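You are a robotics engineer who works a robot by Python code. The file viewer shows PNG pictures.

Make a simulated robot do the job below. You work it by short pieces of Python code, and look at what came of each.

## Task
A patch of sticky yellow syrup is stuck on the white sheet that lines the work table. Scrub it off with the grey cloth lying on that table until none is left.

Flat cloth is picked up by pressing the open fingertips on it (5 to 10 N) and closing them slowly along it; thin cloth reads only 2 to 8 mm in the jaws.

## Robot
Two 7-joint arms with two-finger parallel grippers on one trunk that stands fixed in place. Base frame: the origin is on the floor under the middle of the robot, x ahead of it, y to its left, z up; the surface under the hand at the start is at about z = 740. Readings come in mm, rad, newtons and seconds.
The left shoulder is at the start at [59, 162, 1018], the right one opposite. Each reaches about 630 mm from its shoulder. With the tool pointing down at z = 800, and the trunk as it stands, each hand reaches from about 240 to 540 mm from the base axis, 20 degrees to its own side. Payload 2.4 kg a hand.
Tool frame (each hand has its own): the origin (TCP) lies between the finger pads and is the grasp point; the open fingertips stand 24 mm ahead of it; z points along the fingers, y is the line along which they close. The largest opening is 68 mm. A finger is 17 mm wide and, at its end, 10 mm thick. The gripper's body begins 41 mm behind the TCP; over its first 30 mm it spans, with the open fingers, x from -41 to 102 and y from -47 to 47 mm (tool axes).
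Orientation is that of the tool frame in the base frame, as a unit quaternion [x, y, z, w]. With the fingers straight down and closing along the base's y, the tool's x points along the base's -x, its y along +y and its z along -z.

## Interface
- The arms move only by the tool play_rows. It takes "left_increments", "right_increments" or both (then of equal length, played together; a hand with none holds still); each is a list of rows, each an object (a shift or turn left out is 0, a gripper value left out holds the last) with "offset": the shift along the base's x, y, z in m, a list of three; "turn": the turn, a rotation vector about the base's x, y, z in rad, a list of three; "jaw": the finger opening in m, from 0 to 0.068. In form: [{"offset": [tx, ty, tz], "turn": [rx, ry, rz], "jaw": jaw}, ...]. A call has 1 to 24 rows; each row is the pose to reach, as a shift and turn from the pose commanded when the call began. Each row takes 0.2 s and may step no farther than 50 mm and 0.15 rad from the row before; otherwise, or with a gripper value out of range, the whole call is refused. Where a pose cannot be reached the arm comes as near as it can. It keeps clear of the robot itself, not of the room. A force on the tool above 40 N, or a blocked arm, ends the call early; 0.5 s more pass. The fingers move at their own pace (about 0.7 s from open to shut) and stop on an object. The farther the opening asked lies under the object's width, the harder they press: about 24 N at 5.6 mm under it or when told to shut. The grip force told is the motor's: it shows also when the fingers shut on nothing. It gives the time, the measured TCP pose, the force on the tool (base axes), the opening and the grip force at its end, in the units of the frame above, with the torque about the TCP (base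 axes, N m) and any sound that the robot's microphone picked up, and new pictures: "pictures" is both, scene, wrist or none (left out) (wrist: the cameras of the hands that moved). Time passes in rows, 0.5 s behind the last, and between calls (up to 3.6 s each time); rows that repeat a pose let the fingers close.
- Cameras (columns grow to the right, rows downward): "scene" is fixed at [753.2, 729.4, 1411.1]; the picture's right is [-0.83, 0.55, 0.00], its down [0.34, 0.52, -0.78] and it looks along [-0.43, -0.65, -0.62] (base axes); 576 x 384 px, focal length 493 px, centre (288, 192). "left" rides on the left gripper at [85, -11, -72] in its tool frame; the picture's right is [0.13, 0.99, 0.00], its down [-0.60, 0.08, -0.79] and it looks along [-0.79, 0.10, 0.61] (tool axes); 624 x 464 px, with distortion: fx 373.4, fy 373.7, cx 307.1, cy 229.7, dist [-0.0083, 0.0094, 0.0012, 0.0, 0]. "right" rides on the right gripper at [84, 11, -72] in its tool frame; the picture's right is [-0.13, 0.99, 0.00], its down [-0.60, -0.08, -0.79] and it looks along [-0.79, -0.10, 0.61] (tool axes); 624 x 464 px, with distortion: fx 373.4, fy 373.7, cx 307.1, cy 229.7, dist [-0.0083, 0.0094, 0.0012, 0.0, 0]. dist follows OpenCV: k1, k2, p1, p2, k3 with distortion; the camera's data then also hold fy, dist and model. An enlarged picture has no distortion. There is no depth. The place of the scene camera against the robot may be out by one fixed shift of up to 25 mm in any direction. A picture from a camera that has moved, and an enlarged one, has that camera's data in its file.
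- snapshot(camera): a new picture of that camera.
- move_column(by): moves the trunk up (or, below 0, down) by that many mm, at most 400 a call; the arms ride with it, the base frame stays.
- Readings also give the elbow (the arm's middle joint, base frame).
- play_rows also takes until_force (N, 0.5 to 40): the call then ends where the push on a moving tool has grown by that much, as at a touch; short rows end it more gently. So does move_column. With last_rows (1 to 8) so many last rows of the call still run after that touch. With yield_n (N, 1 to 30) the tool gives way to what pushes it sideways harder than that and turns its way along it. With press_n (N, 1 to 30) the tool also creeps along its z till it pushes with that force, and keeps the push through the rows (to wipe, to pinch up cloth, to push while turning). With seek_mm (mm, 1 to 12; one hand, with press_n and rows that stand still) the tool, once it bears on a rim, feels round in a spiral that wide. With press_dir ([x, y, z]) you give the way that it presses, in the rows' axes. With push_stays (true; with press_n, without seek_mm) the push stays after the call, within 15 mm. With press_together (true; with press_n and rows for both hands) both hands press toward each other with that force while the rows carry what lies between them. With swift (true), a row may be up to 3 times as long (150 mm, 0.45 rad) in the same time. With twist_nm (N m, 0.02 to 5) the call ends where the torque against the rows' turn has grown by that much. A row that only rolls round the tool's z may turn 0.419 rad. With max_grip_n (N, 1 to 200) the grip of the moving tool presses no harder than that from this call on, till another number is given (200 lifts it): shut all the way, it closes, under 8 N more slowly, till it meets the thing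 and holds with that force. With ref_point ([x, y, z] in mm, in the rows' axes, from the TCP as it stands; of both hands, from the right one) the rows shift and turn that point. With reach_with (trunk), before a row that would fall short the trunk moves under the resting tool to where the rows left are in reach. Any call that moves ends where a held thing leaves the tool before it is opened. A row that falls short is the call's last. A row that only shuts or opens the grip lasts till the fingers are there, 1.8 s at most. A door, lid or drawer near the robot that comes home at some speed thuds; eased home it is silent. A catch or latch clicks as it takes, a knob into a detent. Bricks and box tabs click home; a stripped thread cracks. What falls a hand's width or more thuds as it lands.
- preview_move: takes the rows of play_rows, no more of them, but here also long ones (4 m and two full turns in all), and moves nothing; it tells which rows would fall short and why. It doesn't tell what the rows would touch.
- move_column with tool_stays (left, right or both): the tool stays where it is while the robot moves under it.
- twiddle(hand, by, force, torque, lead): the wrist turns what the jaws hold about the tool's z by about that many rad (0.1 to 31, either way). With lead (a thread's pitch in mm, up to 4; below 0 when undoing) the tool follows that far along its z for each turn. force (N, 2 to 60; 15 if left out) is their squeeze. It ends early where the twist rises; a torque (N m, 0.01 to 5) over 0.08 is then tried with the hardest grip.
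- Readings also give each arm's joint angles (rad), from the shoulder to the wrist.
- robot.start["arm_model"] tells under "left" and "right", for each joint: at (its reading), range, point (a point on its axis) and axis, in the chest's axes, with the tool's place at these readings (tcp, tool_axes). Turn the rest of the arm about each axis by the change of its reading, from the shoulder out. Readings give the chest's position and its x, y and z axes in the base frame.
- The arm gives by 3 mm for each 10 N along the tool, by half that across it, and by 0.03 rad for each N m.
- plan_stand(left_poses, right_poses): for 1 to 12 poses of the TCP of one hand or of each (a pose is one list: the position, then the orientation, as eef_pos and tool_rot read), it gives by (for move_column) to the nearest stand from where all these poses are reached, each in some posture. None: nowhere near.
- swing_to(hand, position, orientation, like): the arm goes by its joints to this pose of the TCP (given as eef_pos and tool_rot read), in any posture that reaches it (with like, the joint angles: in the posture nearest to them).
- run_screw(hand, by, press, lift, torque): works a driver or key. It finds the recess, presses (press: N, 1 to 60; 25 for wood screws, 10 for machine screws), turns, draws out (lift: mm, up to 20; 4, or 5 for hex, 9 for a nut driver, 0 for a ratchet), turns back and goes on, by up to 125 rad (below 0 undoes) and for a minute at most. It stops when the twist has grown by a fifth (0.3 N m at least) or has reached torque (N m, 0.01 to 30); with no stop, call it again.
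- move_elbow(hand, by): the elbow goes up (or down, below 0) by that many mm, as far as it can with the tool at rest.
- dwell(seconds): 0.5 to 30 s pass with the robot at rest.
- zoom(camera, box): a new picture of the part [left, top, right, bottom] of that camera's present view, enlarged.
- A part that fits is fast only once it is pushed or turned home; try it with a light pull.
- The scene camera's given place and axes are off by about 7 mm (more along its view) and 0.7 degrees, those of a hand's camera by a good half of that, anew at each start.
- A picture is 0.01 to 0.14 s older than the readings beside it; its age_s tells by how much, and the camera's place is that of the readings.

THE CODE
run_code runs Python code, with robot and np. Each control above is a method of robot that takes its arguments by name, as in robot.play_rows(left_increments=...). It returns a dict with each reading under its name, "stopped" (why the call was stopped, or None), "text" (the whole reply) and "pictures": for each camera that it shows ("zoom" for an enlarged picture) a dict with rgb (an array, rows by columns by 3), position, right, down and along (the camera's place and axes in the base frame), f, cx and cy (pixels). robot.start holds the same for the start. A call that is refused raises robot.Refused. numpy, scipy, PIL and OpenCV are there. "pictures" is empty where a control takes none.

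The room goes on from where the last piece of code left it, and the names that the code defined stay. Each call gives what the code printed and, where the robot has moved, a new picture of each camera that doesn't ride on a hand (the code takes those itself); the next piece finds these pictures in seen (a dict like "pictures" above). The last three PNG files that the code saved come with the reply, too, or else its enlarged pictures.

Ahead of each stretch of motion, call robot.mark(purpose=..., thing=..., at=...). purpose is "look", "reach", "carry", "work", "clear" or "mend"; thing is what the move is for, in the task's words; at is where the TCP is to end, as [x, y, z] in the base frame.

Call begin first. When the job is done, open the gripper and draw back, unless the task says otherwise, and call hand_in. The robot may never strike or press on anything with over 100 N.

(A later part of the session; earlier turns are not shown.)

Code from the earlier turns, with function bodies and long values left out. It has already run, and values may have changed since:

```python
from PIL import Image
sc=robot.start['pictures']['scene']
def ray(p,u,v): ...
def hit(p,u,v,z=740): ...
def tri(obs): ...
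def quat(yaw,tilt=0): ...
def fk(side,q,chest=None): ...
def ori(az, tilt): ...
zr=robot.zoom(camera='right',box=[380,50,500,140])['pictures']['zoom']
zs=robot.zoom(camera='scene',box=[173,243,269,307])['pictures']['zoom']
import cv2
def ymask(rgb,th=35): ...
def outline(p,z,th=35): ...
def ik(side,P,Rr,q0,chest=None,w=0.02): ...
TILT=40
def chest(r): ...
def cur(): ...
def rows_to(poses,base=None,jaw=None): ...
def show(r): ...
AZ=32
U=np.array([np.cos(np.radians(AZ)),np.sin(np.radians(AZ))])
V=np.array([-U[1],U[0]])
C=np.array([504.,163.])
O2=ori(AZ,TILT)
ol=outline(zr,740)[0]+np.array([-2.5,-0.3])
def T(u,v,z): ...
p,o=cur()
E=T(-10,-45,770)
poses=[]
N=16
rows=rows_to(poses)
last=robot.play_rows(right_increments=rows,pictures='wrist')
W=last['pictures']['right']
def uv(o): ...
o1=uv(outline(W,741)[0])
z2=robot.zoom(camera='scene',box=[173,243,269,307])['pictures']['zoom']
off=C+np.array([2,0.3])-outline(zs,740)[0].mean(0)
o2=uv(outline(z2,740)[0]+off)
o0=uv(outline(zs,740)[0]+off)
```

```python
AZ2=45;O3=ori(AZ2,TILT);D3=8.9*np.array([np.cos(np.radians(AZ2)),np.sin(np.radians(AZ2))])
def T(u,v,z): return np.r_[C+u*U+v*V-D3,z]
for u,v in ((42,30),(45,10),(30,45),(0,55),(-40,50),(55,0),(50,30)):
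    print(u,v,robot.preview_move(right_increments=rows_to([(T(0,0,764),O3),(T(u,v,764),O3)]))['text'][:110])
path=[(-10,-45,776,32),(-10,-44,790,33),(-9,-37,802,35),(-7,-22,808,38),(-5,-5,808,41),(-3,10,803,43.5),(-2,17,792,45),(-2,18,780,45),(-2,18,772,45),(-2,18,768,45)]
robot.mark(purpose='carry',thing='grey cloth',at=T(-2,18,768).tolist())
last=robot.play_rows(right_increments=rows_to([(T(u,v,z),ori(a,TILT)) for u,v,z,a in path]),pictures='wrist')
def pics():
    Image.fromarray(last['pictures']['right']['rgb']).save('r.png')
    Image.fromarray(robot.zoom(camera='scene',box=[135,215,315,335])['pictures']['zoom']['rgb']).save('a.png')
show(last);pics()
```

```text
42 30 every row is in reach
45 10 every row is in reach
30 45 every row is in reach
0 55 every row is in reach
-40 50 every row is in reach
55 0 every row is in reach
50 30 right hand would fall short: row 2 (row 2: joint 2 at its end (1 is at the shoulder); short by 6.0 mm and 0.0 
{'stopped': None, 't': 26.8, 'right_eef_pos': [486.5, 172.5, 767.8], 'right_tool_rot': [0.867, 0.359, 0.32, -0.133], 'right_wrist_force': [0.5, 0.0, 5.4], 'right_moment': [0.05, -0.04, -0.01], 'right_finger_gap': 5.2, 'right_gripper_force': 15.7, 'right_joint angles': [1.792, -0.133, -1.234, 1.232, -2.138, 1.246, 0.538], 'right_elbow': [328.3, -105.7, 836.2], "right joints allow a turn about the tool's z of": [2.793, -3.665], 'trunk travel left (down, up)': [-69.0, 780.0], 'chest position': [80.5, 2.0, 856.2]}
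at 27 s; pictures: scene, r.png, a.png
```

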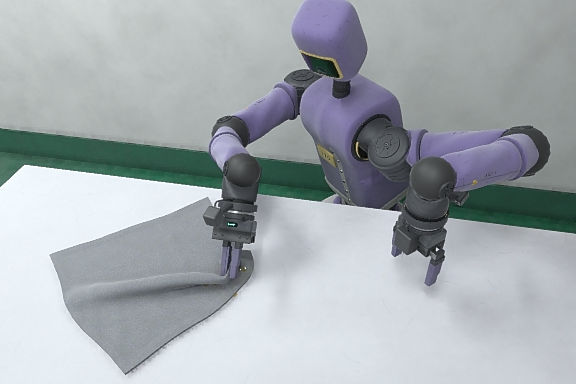

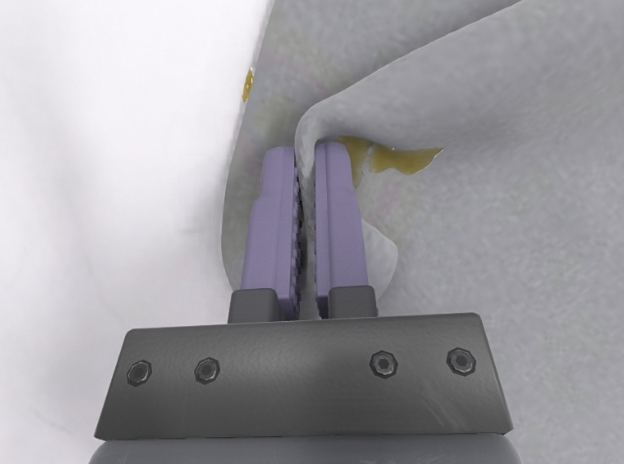

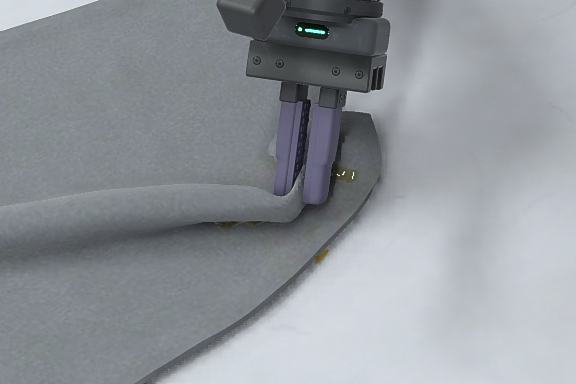

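```python
W=last['pictures']['right']
for px in ((248,85),(400,160),(440,150),(222,250),(272,0)): print(px,uv(hit(W,*px,741)[None,:2]))
Image.fromarray(robot.zoom(camera='right',box=[160,0,480,240])['pictures']['zoom']['rgb']).save('b.png')
```

```text
(248, 85) [[27.65594747 46.58843026]]
(400, 160) [[ 9.09770359 -9.8026462 ]]
(440, 150) [[ 14.26780869 -22.71262611]]
(222, 250) [[-33.39811467  50.97919952]]
(272, 0) [[55.23266119 41.07868893]]
at 31 s; pictures: b.png
```

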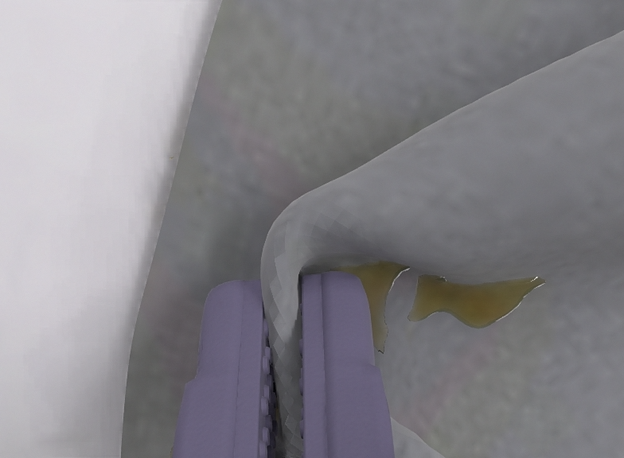

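```python
def scrub(pts,force,pic='wrist'):
    global last
    for k in range(0,len(pts),24):
        p,o=cur()
        rows=[dict(offset=[*((T(u,v,0)-p)[:2]/1000).tolist(),0.0]) for u,v in pts[k:k+24]]
        last=robot.play_rows(right_increments=rows,press_n=force,press_dir=[0,0,-1],pictures=pic if k+24>=len(pts) else 'none')
        show(last);print('at uv',uv((cur()[0][:2]+D3)[None]),'aim',pts[min(k+23,len(pts)-1)])
        if last['stopped'] or last['right_finger_gap']<2: print(last['text']);break
def zig(v0,v1,n,u0=-32,u1=36,per=4,phase=0.5):
    # n strokes, per rows each, sinusoidal in u
    N=int(round(n*per));return [((u0+u1)/2-(u1-u0)/2*np.cos(np.pi*(phase+i/per)),v0+(v1-v0)*i/N) for i in range(1,N+1)]
pts=zig(24,-26,12)
robot.mark(purpose='work',thing='sticky yellow syrup',at=T(*pts[-1],766).tolist())
scrub(pts,10);pics()
```

```text
{'stopped': None, 't': 36.9, 'right_eef_pos': [500.4, 156.5, 766.5], 'right_tool_rot': [0.866, 0.36, 0.319, -0.135], 'right_wrist_force': [-1.7, -1.4, 10.6], 'right_moment': [0.05, -0.03, -0.02], 'right_finger_gap': 5.2, 'right_gripper_force': 15.6, 'right_joint angles': [1.796, -0.086, -1.239, 1.218, -2.094, 1.218, 0.482], 'right_elbow': [331.7, -117.1, 836.1], "right joints allow a turn about the tool's z of": [2.967, -3.491], 'trunk travel left (down, up)': [-69.0, 780.0], 'chest position': [78.3, 1.5, 856.0]}
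at uv [[ 2.17444521 -1.60253889]] aim (np.float64(2.0000000000000333), -1.0)
{'stopped': None, 't': 42.3, 'right_eef_pos': [511.3, 135.3, 765.8], 'right_tool_rot': [0.866, 0.361, 0.318, -0.134], 'right_wrist_force': [-3.7, -1.2, 9.8], 'right_moment': [0.03, -0.05, -0.03], 'right_finger_gap': 5.2, 'right_gripper_force': 15.8, 'right_joint angles': [1.798, -0.021, -1.237, 1.23, -2.054, 1.203, 0.429], 'right_elbow': [331.4, -132.4, 837.7], "right joints allow a turn about the tool's z of": [2.967, -3.491], 'trunk travel left (down, up)': [-69.0, 780.0], 'chest position': [78.3, 1.6, 856.0]}
at uv [[  0.18388106 -25.35727851]] aim (np.float64(2.0000000000000084), -26.0)
at 42 s; pictures: scene, r.png, a.png
```

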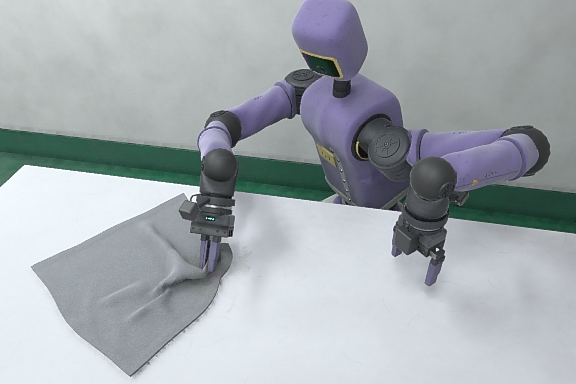

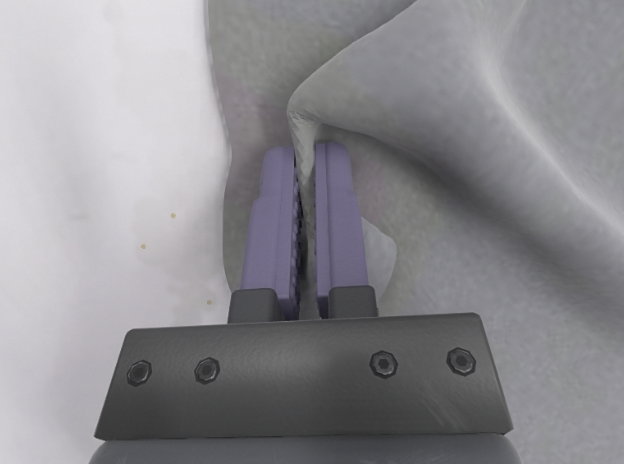

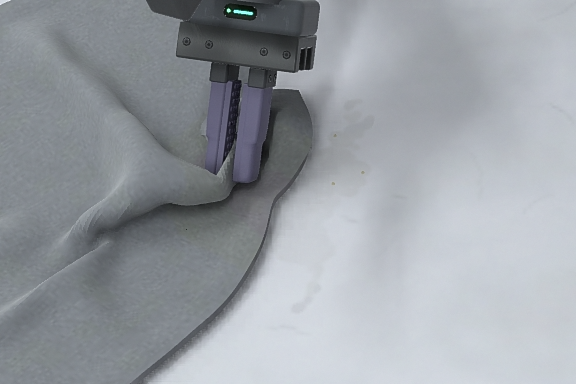

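```python
def proj(p,X):
    d=X-np.array(p['position']);z=d@np.array(p['along'])
    return p['cx']+p['f']*(d@np.array(p['right']))/z,p['cy']+p.get('fy',p['f'])*(d@np.array(p['down']))/z
def ortho(p,shift=(0,0),half=120,res=3):
    g=np.arange(half,-half,-1/res);vv,uu=np.meshgrid(g,g)
    X=np.dstack([C[0]+uu*U[0]+vv*V[0]-shift[0],C[1]+uu*U[1]+vv*V[1]-shift[1],740+0*uu])
    a,b=proj(p,X);return cv2.remap(p['rgb'].astype(np.float32),a.astype(np.float32),b.astype(np.float32),cv2.INTER_LINEAR)
def grid(im,half=120,res=3):
    im=np.ascontiguousarray(np.clip(im,0,255).astype(np.uint8))
    for k in range(-100,101,20):
        c=int((half-k)*res)
        cv2.putText(im,str(k),(c-10,12),0,.35,(255,0,0),1);cv2.putText(im,str(k),(2,c+4),0,.35,(255,0,0),1)
        for j in range(-100,101,20): cv2.circle(im,(c,int((half-j)*res)),1,(255,0,0),-1)
    return im
def avgzoom(cam,box,n=4):
    ps=[robot.zoom(camera=cam,box=box)['pictures']['zoom'] for _ in range(n)]
    p=dict(ps[-1]);p['rgb']=np.mean([q['rgb'].astype(float) for q in ps],0);return p
def enh(im,k=6):
    bg=cv2.medianBlur(np.clip(im,0,255).astype(np.uint8),121).astype(np.float32);bg=cv2.GaussianBlur(bg,(0,0),4)
    return 160+k*(im-bg)
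def maps():
    global ZS
    ZS=avgzoom('scene',[150,222,310,329]);o=ortho(ZS,off)
    Image.fromarray(np.hstack([grid(o),grid(enh(o))])).save('m.png')
W=last['pictures']['right']
for px in ((173,215),(143,246),(209,302)): print(px,uv(hit(W,*px,740)[None,:2]))
maps()
zw=avgzoom('right',[0,90,300,330]);Image.fromarray(zw['rgb'].astype(np.uint8)).save('b.png')
o=ortho(W);Image.fromarray(np.hstack([grid(o),grid(enh(o))])).save('c.png')
```

```text
(173, 215) [[-21.00979141  26.99240895]]
(143, 246) [[-35.35947435  38.52538863]]
(209, 302) [[-54.50867457  10.08723861]]
at 42 s; pictures: m.png, b.png, c.png
```

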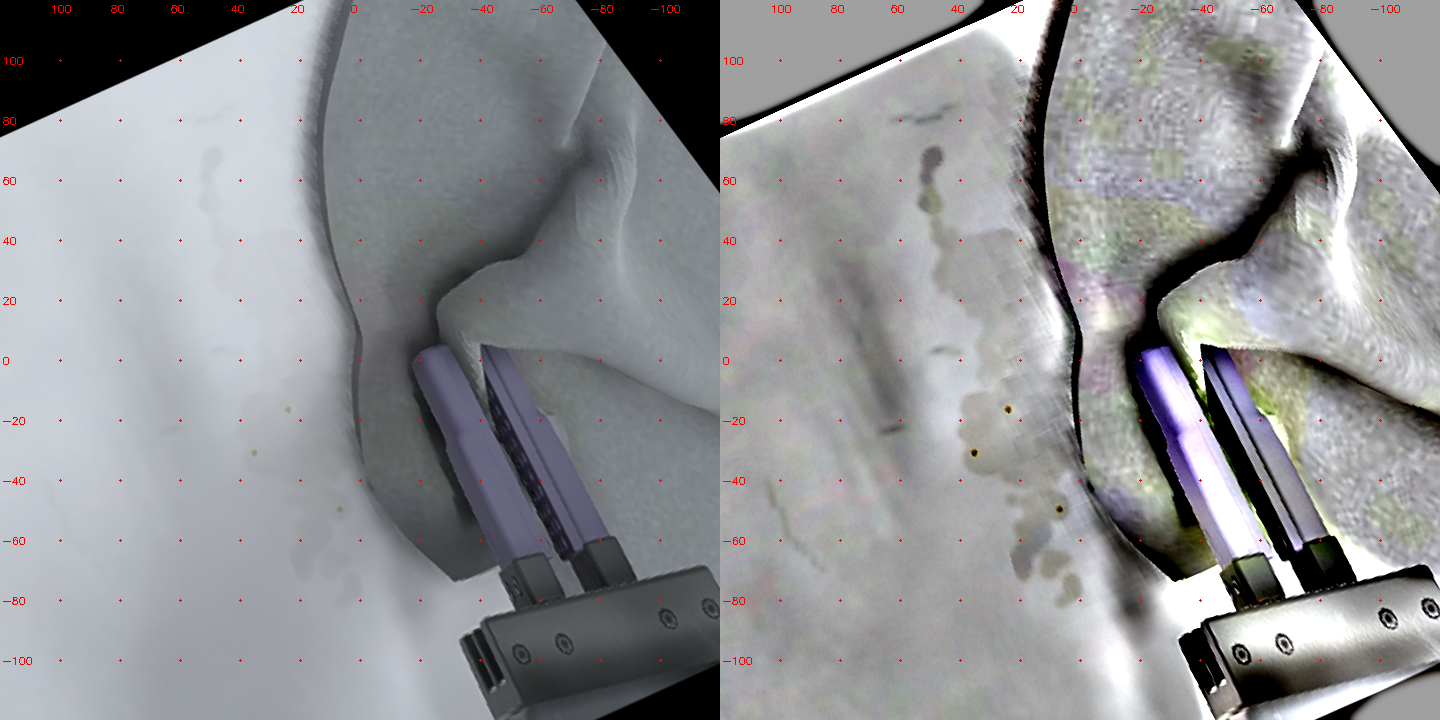

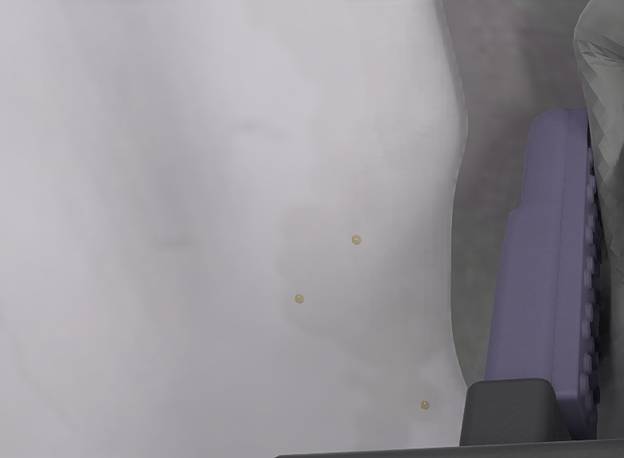

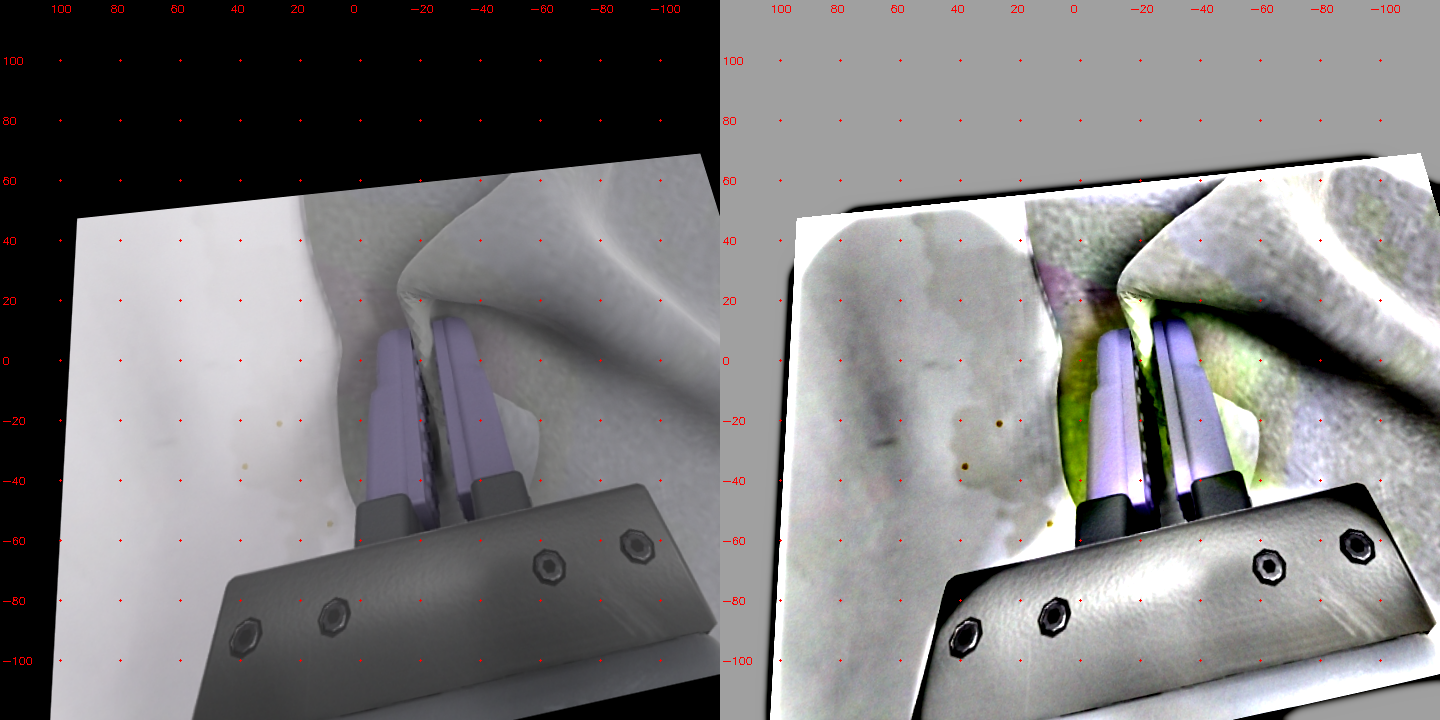

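```python
path=[(0,-26,774),(0,-34,788),(0,-52,799),(0,-76,806),(0,-96,810),(0,-105,811)]
robot.mark(purpose='look',thing='sticky yellow syrup',at=T(*path[-1]).tolist())
last=robot.play_rows(right_increments=rows_to([(T(*p),O3) for p in path]),pictures='wrist')
show(last);pics();maps()
```

```text
{'stopped': None, 't': 43.9, 'right_eef_pos': [557.1, 70.3, 809.2], 'right_tool_rot': [0.87, 0.358, 0.314, -0.13], 'right_wrist_force': [0.0, -0.3, 1.0], 'right_moment': [0.0, 0.03, -0.03], 'right_finger_gap': 5.2, 'right_gripper_force': 16.2, 'right_joint angles': [1.887, 0.091, -1.138, 1.079, -1.897, 1.264, 0.164], 'right_elbow': [334.2, -157.1, 863.8], "right joints allow a turn about the tool's z of": [2.967, -3.142], 'trunk travel left (down, up)': [-69.0, 780.0], 'chest position': [80.5, 1.1, 855.8]}
at 44 s; pictures: scene, r.png, a.png, m.png
```

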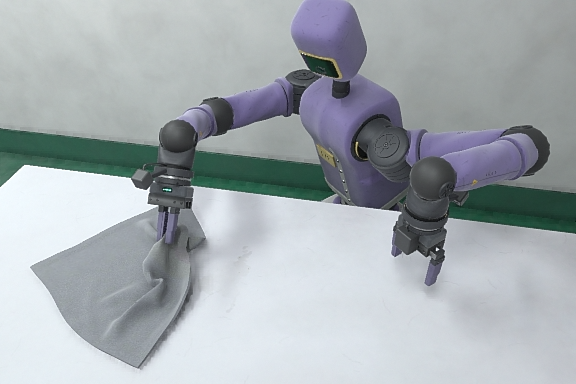

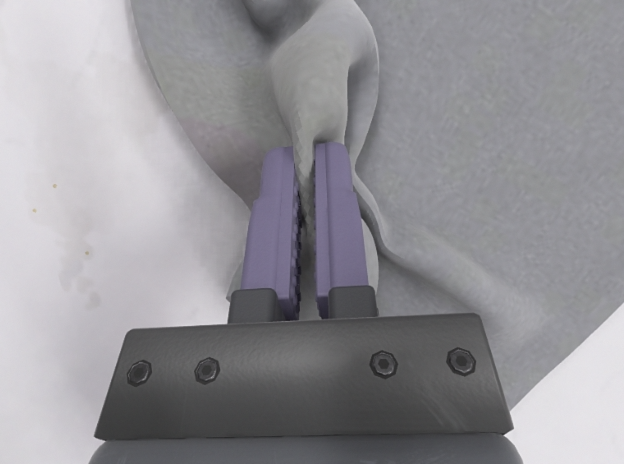

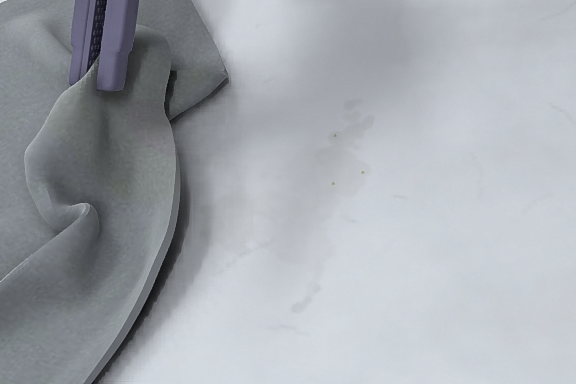

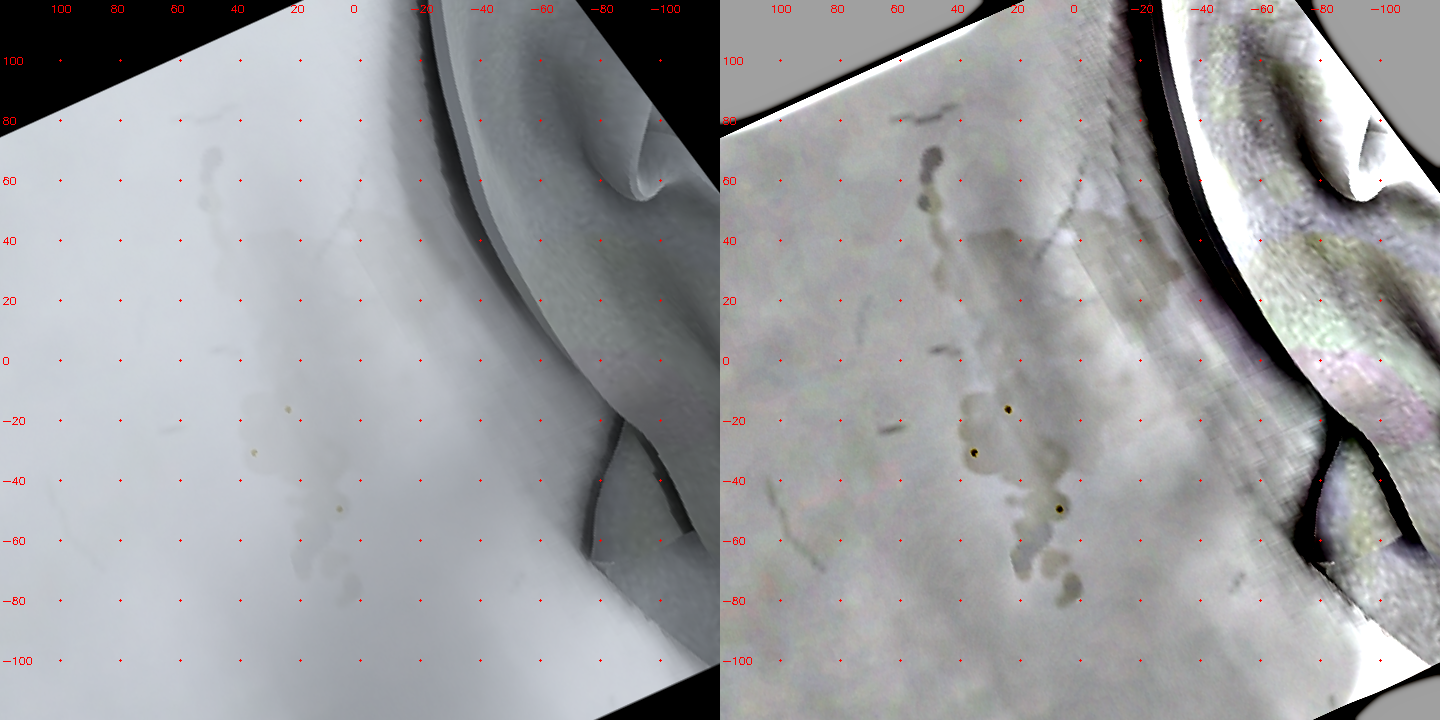

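```python
def strokes(ends,per=6):
    pts=[]
    for a,b in zip(ends[:-1],ends[1:]):
        for i in range(1,per+1):
            s=(1-np.cos(np.pi*i/per))/2
            pts.append((float(a[0]+(b[0]-a[0])*s),float(a[1]+(b[1]-a[1])*i/per)))
    return pts
ends=[(30,45),(-46,39),(40,33),(-76,24),(46,21),(-88,13),(50,9),(-88,2),(54,-4),(-60,-10),(54,-17),(-42,-24),(50,-32)]
print(robot.preview_move(right_increments=rows_to([(T(u,v,764),O3) for u,v in ends]))['text'])
path=[(1,-98,812),(5,-78,813),(10,-50,813),(17,-18,812),(23,12,809),(28,34,801),(30,43,789),(30,45,777),(30,45,770),(30,45,768)]
robot.mark(purpose='carry',thing='grey cloth',at=T(*path[-1]).tolist())
last=robot.play_rows(right_increments=rows_to([(T(*p),O3) for p in path]),pictures='wrist');show(last)
Image.fromarray(last['pictures']['right']['rgb']).save('b.png')
if not last['stopped'] and last['right_finger_gap']>2:
    robot.mark(purpose='work',thing='sticky yellow syrup',at=T(*ends[-1],766).tolist())
    scrub(strokes(ends),14)
Image.fromarray(last['pictures']['right']['rgb']).save('r.png');maps()
```

```text
every row is in reach
{'stopped': None, 't': 46.4, 'right_eef_pos': [497.1, 210.6, 770.3], 'right_tool_rot': [0.867, 0.36, 0.319, -0.133], 'right_wrist_force': [1.5, -0.5, 8.5], 'right_moment': [0.05, -0.09, -0.05], 'right_finger_gap': 5.3, 'right_gripper_force': 15.7, 'right_joint angles': [1.873, -0.332, -1.281, 0.883, -2.056, 1.138, 0.436], 'right_elbow': [314.7, -58.9, 858.0], "right joints allow a turn about the tool's z of": [2.618, -3.491], 'trunk travel left (down, up)': [-69.0, 780.0], 'chest position': [79.1, 2.6, 856.2]}
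{'stopped': None, 't': 51.9, 'right_eef_pos': [524.9, 198.0, 769.3], 'right_tool_rot': [0.867, 0.361, 0.317, -0.132], 'right_wrist_force': [-2.6, 0.3, 12.3], 'right_moment': [0.04, -0.02, 0.01], 'right_finger_gap': 5.3, 'right_gripper_force': 16.0, 'right_joint angles': [1.895, -0.386, -1.248, 0.635, -1.977, 1.079, 0.234], 'right_elbow': [306.5, -48.7, 864.2], "right joints allow a turn about the tool's z of": [2.793, -3.142], 'trunk travel left (down, up)': [-69.0, 780.0], 'chest position': [77.8, 2.3, 856.2]}
at uv [[44.94327303 20.60843513]] aim (46.0, 21.0)
{'stopped': None, 't': 57.3, 'right_eef_pos': [545.8, 182.1, 769.7], 'right_tool_rot': [0.867, 0.361, 0.318, -0.132], 'right_wrist_force': [-3.5, -0.7, 13.4], 'right_moment': [0.08, -0.09, 0.0], 'right_finger_gap': 5.3, 'right_gripper_force': 16.1, 'right_joint angles': [1.916, -0.405, -1.222, 0.468, -1.909, 1.042, 0.073], 'right_elbow': [305.8, -45.6, 867.6], 'right hand out of reach, approached as far as the arm can': 'row 24 (row 24: joint 2 at its end (1 is at the shoulder); short by 1.0 mm and 0.0 rad)', "right joints allow a turn about the tool's z of": [2.793, -2.967], 'trunk travel left (down, up)': [-69.0, 780.0], 'chest position': [77.6, 2.2, 856.2]}
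at uv [[54.24176194 -3.95084222]] aim (54.0, -4.0)
{'stopped': None, 't': 62.8, 'right_eef_pos': [557.3, 155.2, 769.2], 'right_tool_rot': [0.867, 0.361, 0.318, -0.132], 'right_wrist_force': [-2.7, -2.6, 13.6], 'right_moment': [0.08, -0.03, -0.01], 'right_finger_gap': 4.9, 'right_gripper_force': 16.8, 'right_joint angles': [1.894, -0.274, -1.244, 0.623, -1.894, 1.061, 0.094], 'right_elbow': [316.2, -73.3, 858.3], "right joints allow a turn about the tool's z of": [2.967, -2.967], 'trunk travel left (down, up)': [-69.0, 780.0], 'chest position': [77.7, 2.0, 856.2]}
at uv [[ 49.73948684 -32.85740755]] aim (50.0, -32.0)
at 63 s; pictures: scene, b.png, r.png, m.png
```

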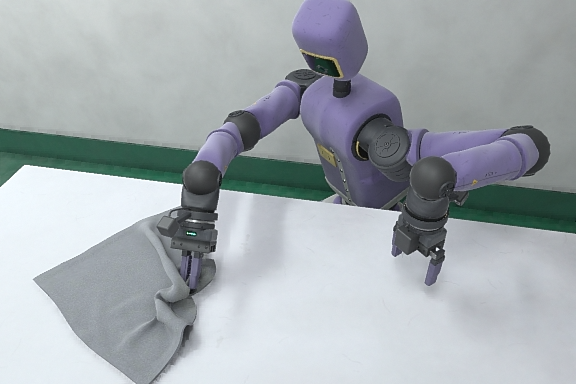

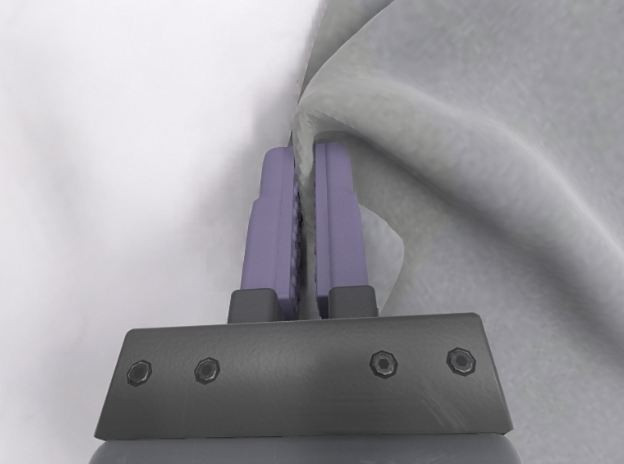

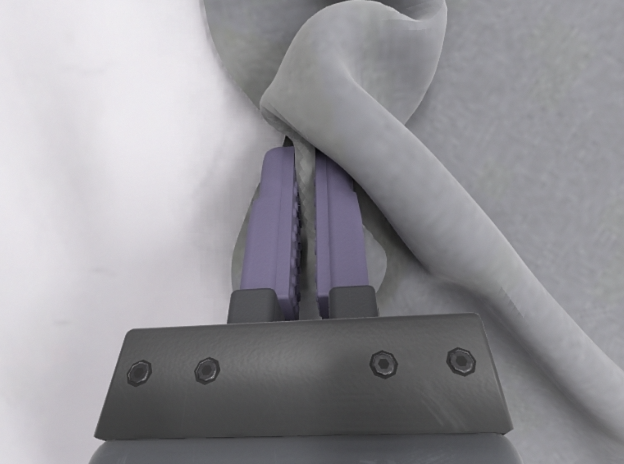

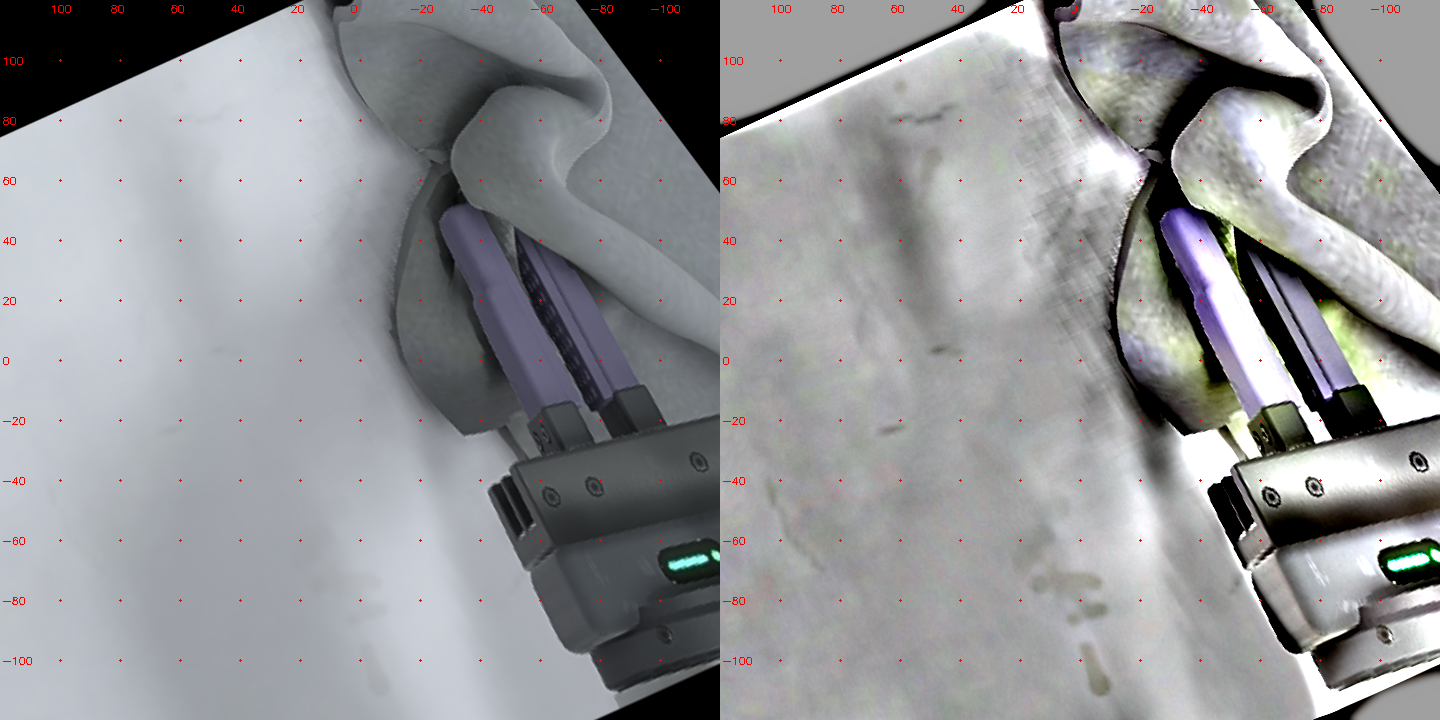

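```python
def wide(name='m.png'):
    half=180;res=2.5
    acc=None
    for box in ([150,190,246,254],[230,190,326,254],[150,240,246,304],[230,240,326,304],[150,290,246,354],[230,290,326,354]):
        p=avgzoom('scene',box,2)
        o=ortho(p,off,half,res);q=dict(p);q['rgb']=np.zeros_like(p['rgb']);q['rgb'][3:-3,3:-3]=1;q['rgb']=cv2.GaussianBlur(cv2.erode(q['rgb'],np.ones((31,31))),(0,0),5);w=ortho(q,off,half,res)
        if acc is None: acc=o*w;ws=w
        else: acc+=o*w;ws+=w
    o=np.where(ws>0.05,acc/np.maximum(ws,1e-6),200).astype(np.float32)
    e=np.ascontiguousarray(np.clip(enh(o,8),0,255).astype(np.uint8))
    y=cv2.GaussianBlur(((o[...,0]+o[...,1])/2-o[...,2])/o.mean(2)*200,(0,0),1.5);y=np.clip(128-(y-np.median(y[ws[...,0]>.5]))*25,0,255).astype(np.uint8);y=np.dstack([y]*3)
    for im in (e,y):
      for k in range(-160,161,40):
        c=int((half-k)*res);cv2.putText(im,str(k),(c-10,12),0,.4,(255,0,0),1);cv2.putText(im,str(k),(2,c+4),0,.4,(255,0,0),1)
        for j in range(-160,161,40): cv2.circle(im,(c,int((half-j)*res)),1,(255,0,0),-1)
    Image.fromarray(e).save(name);Image.fromarray(y).save('y.png');return o
M2=wide()
```

```text
at 63 s; pictures: m.png, y.png
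```

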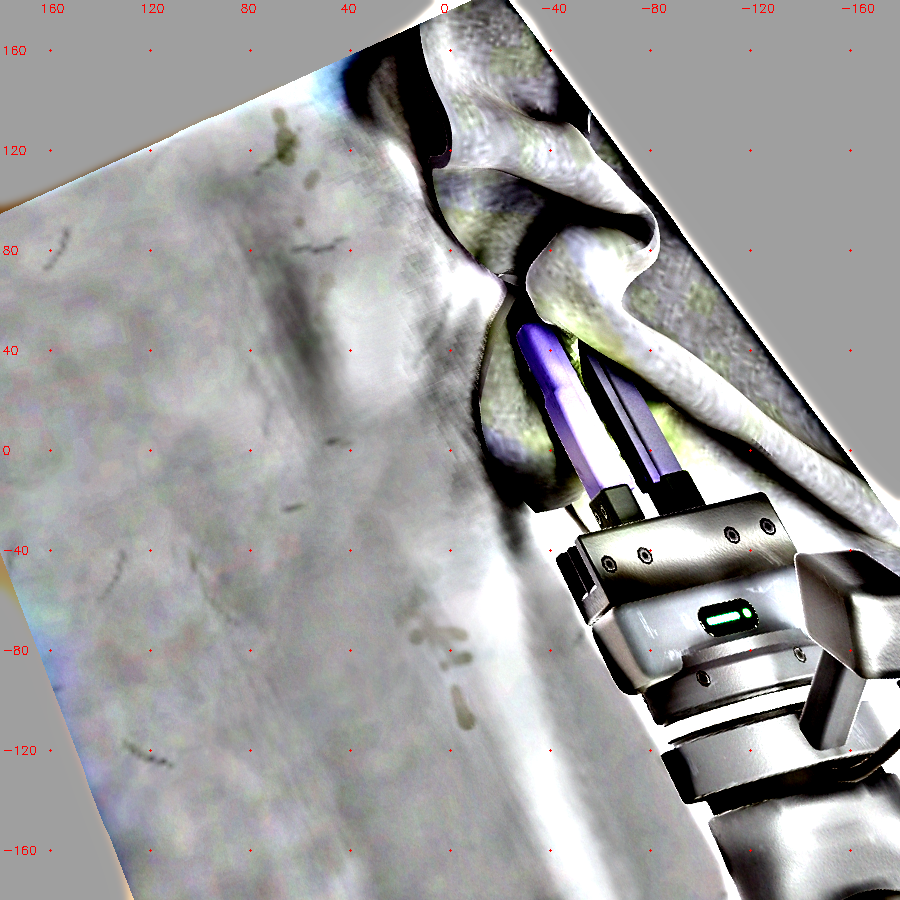

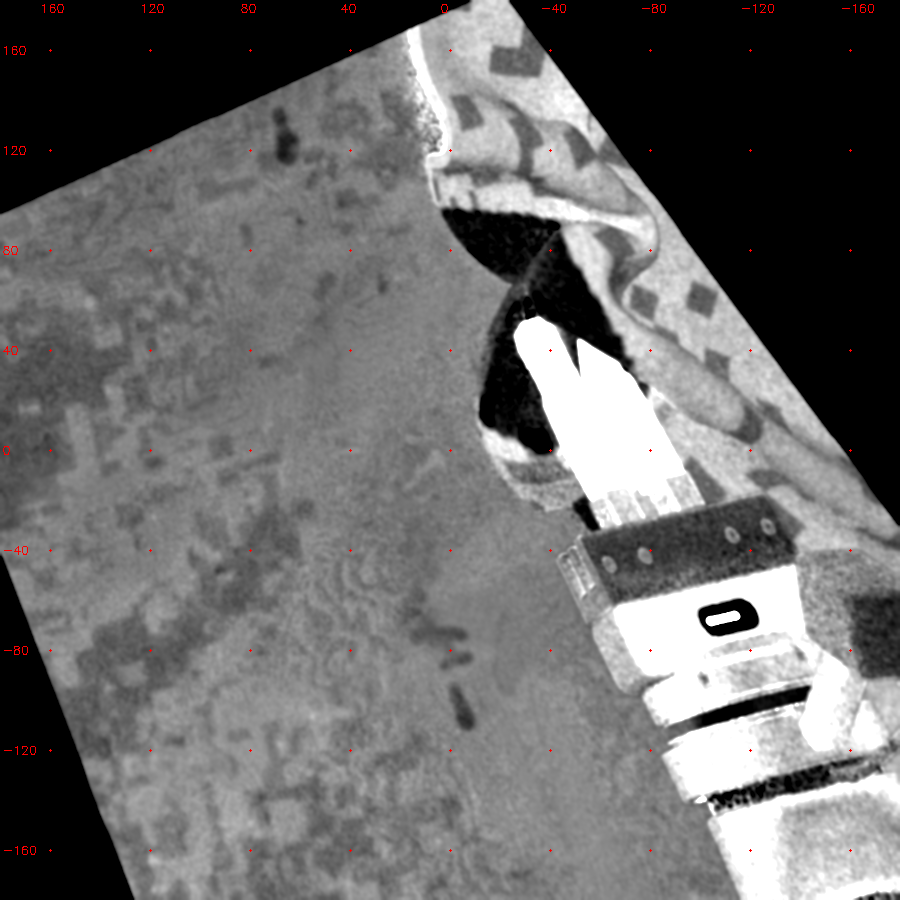

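```python
def spx(u,v): return proj(sc,np.r_[C+u*U+v*V-off,740])
print(spx(125,66),spx(-100,-5))
x,y=[int(t) for t in spx(125,66)]
now=avgzoom('scene',[x-48,y-32,x+48,y+32],3)
full=robot.snapshot(camera='scene')['pictures']['scene']
def crop(im): 
    c=im[y-32:y+32,x-48:x+48].astype(np.float32);c=160+8*(c-np.median(c,axis=(0,1)));return np.clip(cv2.resize(c,None,fx=6,fy=6,interpolation=cv2.INTER_CUBIC),0,255)
x2,y2=[int(t) for t in spx(-80,0)]
n2=avgzoom('scene',[x2-48,y2-32,x2+48,y2+32],3)
Image.fromarray(np.vstack([np.hstack([crop(sc['rgb']),crop(full['rgb'])]),np.hstack([now['rgb'],n2['rgb']])]).astype(np.uint8)).save('a.png')
```

```text
(np.float64(219.1353675668483), np.float64(341.51590626527263)) (np.float64(246.6404074761353), np.float64(238.42490815943094))
at 63 s; pictures: a.png
```

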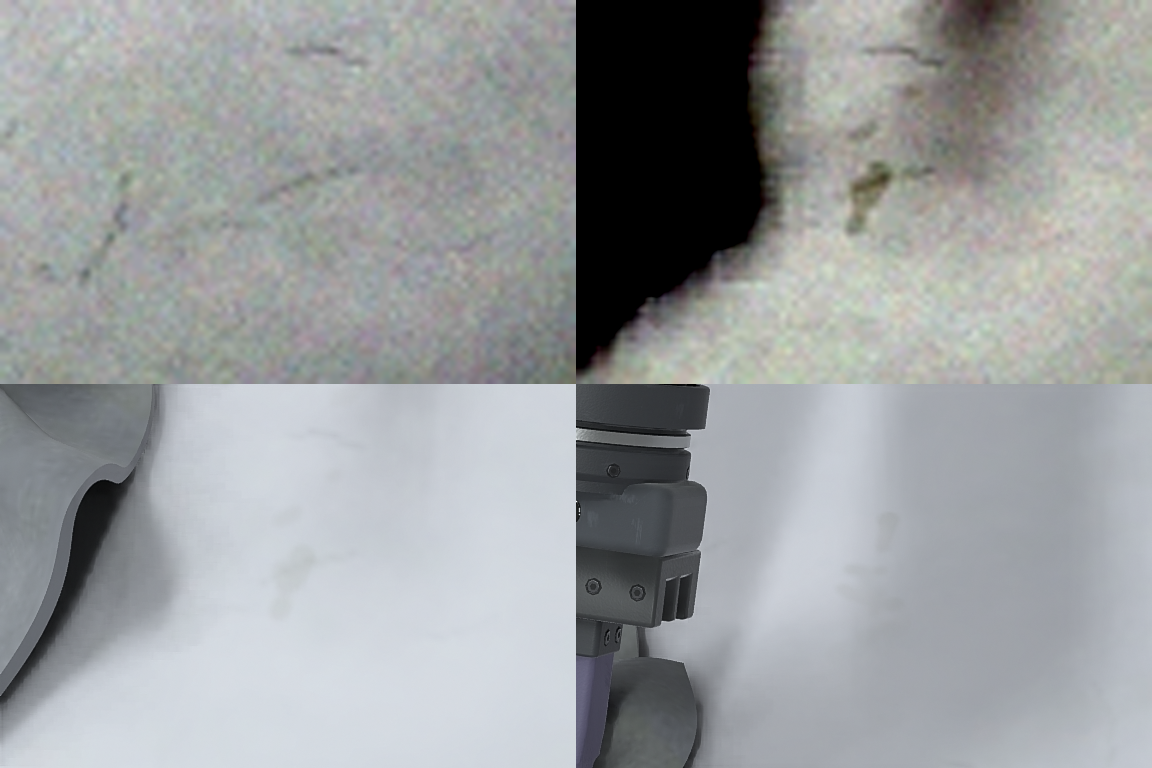

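```python
pts=strokes([(50,-33),(-122,-10)],8)+strokes([(-122,-10),(-55,-4),(-122,0),(-48,10),(-98,15)],4)
# last stroke runs on, in a curve, to the far left
for i in range(1,11):
    s=(1-np.cos(np.pi*i/10))/2
    b=(1-s)**2*np.array([-98,15])+2*s*(1-s)*np.array([0,12])+s*s*np.array([-8,105]);pts.append((float(b[0]),float(b[1])))
pv=robot.preview_move(right_increments=rows_to([(T(u,v,766),O3) for u,v in pts[1::2]]))['text'];print(pv)
if pv.startswith('every'):
    robot.mark(purpose='work',thing='sticky yellow syrup',at=T(*pts[-1],769).tolist())
    scrub(pts,12)
    Image.fromarray(last['pictures']['right']['rgb']).save('r.png');M3=wide()
```

```text
every row is in reach
{'stopped': None, 't': 68.0, 'right_eef_pos': [405.1, 115.3, 769.2], 'right_tool_rot': [0.866, 0.361, 0.321, -0.133], 'right_wrist_force': [3.6, 0.8, 11.2], 'right_moment': [0.14, -0.15, 0.0], 'right_finger_gap': 4.9, 'right_gripper_force': 16.5, 'right_joint angles': [1.81, 0.166, -1.309, 1.909, -2.128, 1.398, 0.923], 'right_elbow': [332.2, -175.9, 837.8], "right joints allow a turn about the tool's z of": [2.618, -4.189], 'trunk travel left (down, up)': [-69.0, 780.0], 'chest position': [79.4, 1.2, 856.0]}
at uv [[-100.47721204   13.95918543]] aim (-98.0, 15.0)
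{'stopped': None, 't': 70.5, 'right_eef_pos': [435.3, 242.0, 770.2], 'right_tool_rot': [0.867, 0.361, 0.319, -0.131], 'right_wrist_force': [2.6, -2.1, 13.1], 'right_moment': [0.06, -0.13, -0.04], 'right_finger_gap': 4.9, 'right_gripper_force': 16.4, 'right_joint angles': [1.88, -0.387, -1.34, 1.089, -2.136, 1.222, 0.71], 'right_elbow': [306.0, -48.6, 856.5], "right joints allow a turn about the tool's z of": [2.269, -3.665], 'trunk travel left (down, up)': [-69.0, 780.0], 'chest position': [79.1, 1.1, 856.0]}
at uv [[ -7.72538875 105.40331743]] aim (-8.0, 105.0)
at 71 s; pictures: scene, r.png, m.png, y.png
```

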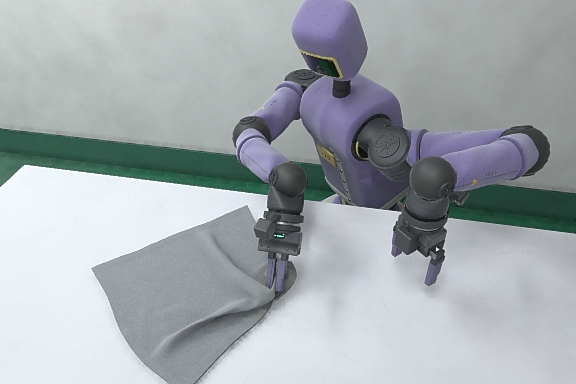

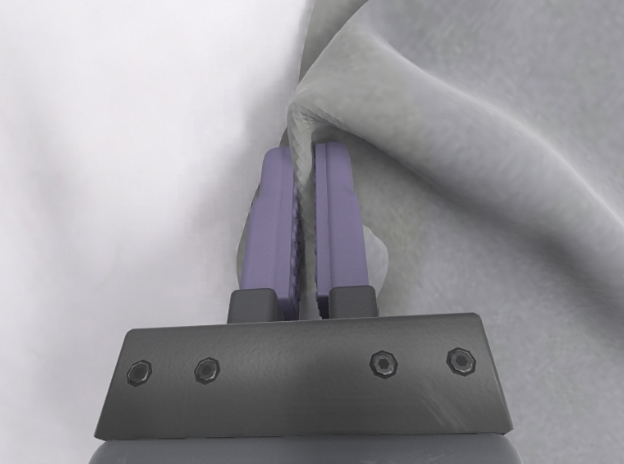

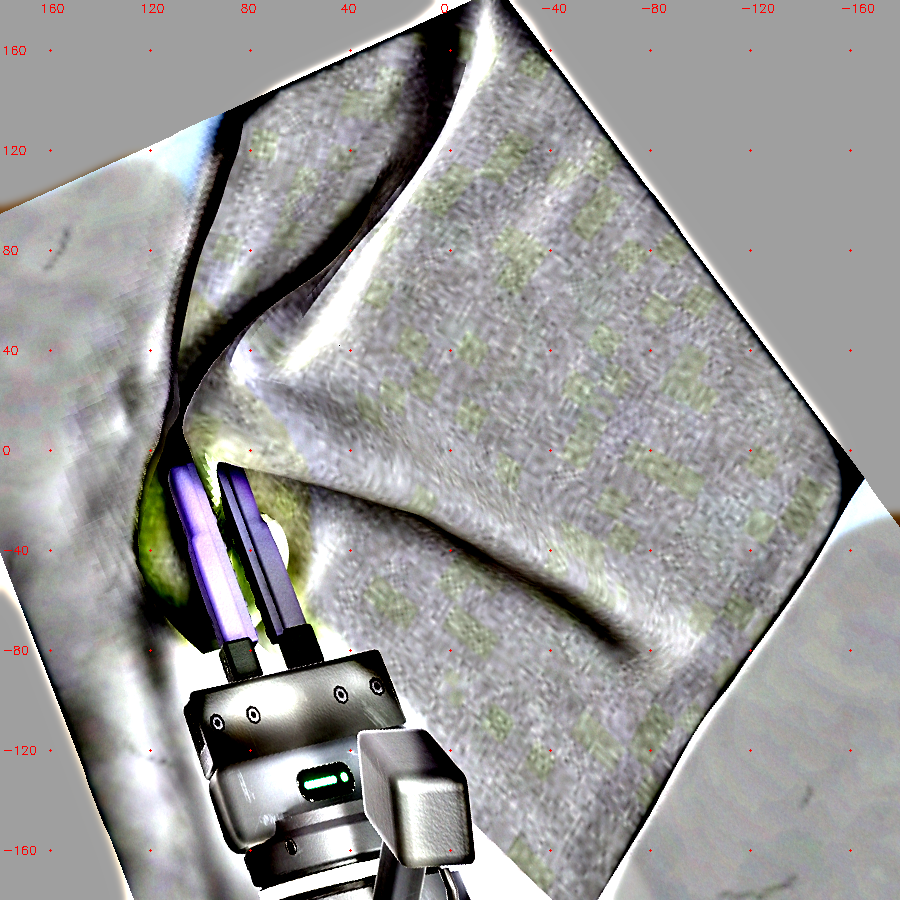

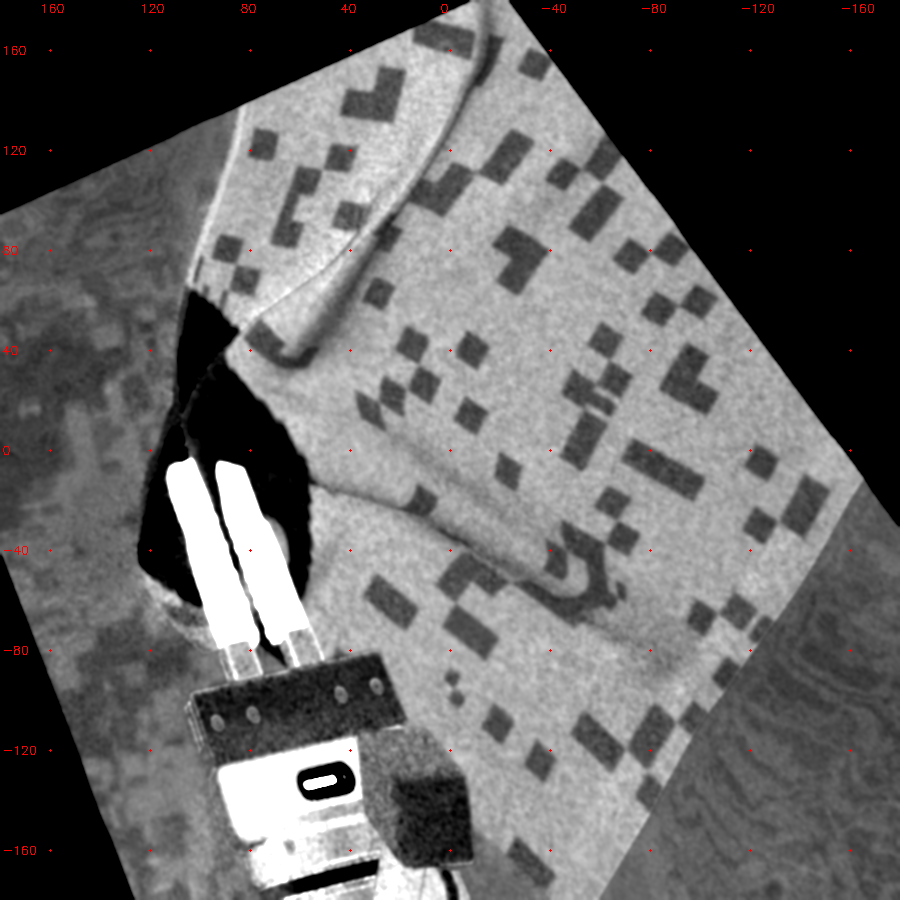

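```python
from scipy.interpolate import PchipInterpolator as Pc
p,o=cur()
a=[([p[0]-68*s,p[1]-5*s,p[2]+25*min(1,1.6*s)],O3) for s in np.linspace(0,1,7)[1:]]
K=np.array([[p[0]-68,p[1]-5,p[2]+25,45,40],[385,215,870,45,46],[460,130,950,36,56],[560,0,1005,22,64],[625,-95,1020,13,67],[635,-120,1020,10,67]])
f=Pc([0,.2,.42,.66,.88,1],K)
b=[(k[:3],ori(k[3],k[4])) for k in f(np.linspace(0,1,19)[1:])]
rows=rows_to(a+b)
pv=robot.preview_move(right_increments=rows)['text'];print(pv)
q=np.array(last['right_joint angles'])
for P,O in (a+b)[2::3]:
    q,e=ik('right',np.array(P),O,q,chest(last),w=.005);print(q.round(2),round(e,4),fk('right',q,chest(last))[2][3].round())
if pv.startswith('every'):
    robot.mark(purpose='carry',thing='grey cloth',at=K[-1,:3].tolist())
    last=robot.play_rows(right_increments=rows,pictures='wrist');show(last)
    Image.fromarray(last['pictures']['right']['rgb']).save('r.png');M4=wide()
```

```text
every row is in reach
[ 1.92 -0.38 -1.31  1.22 -2.12  1.32  0.81] 0.0 [306. -51. 866.]
[ 1.93 -0.37 -1.31  1.38 -2.14  1.41  0.95] 0.0 [307. -54. 869.]
[ 2.04 -0.3  -1.19  1.41 -2.09  1.44  0.9 ] 0.0 [310. -70. 896.]
[ 2.12 -0.13 -1.08  1.43 -2.08  1.45  0.82] 0.0 [ 318. -111.  918.]
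[ 2.16  0.08 -1.02  1.37 -2.11  1.41  0.7 ] 0.0 [ 321. -160.  929.]
[ 2.19  0.21 -1.    1.15 -2.14  1.3   0.52] 0.0 [ 317. -192.  936.]
[ 2.23  0.22 -0.99  0.79 -2.14  1.15  0.29] 0.0 [ 312. -194.  946.]
[ 2.27  0.19 -0.99  0.57 -2.14  1.09  0.17] 0.0 [ 309. -188.  955.]
{'stopped': None, 't': 76.4, 'right_eef_pos': [634.6, -119.8, 1015.8], 'right_tool_rot': [0.833, 0.073, 0.547, -0.05], 'right_wrist_force': [-0.5, 0.0, -0.5], 'right_moment': [-0.03, 0.06, 0.07], 'right_finger_gap': 4.8, 'right_gripper_force': 15.6, 'right_joint angles': [2.25, 0.253, -0.993, 0.702, -2.142, 1.131, 0.232], 'right_elbow': [311.1, -199.2, 951.2], "right joints allow a turn about the tool's z of": [2.967, -3.316], 'trunk travel left (down, up)': [-69.0, 780.0], 'chest position': [81.7, 1.5, 856.2]}
at 79 s; pictures: scene, r.png, m.png, y.png
```

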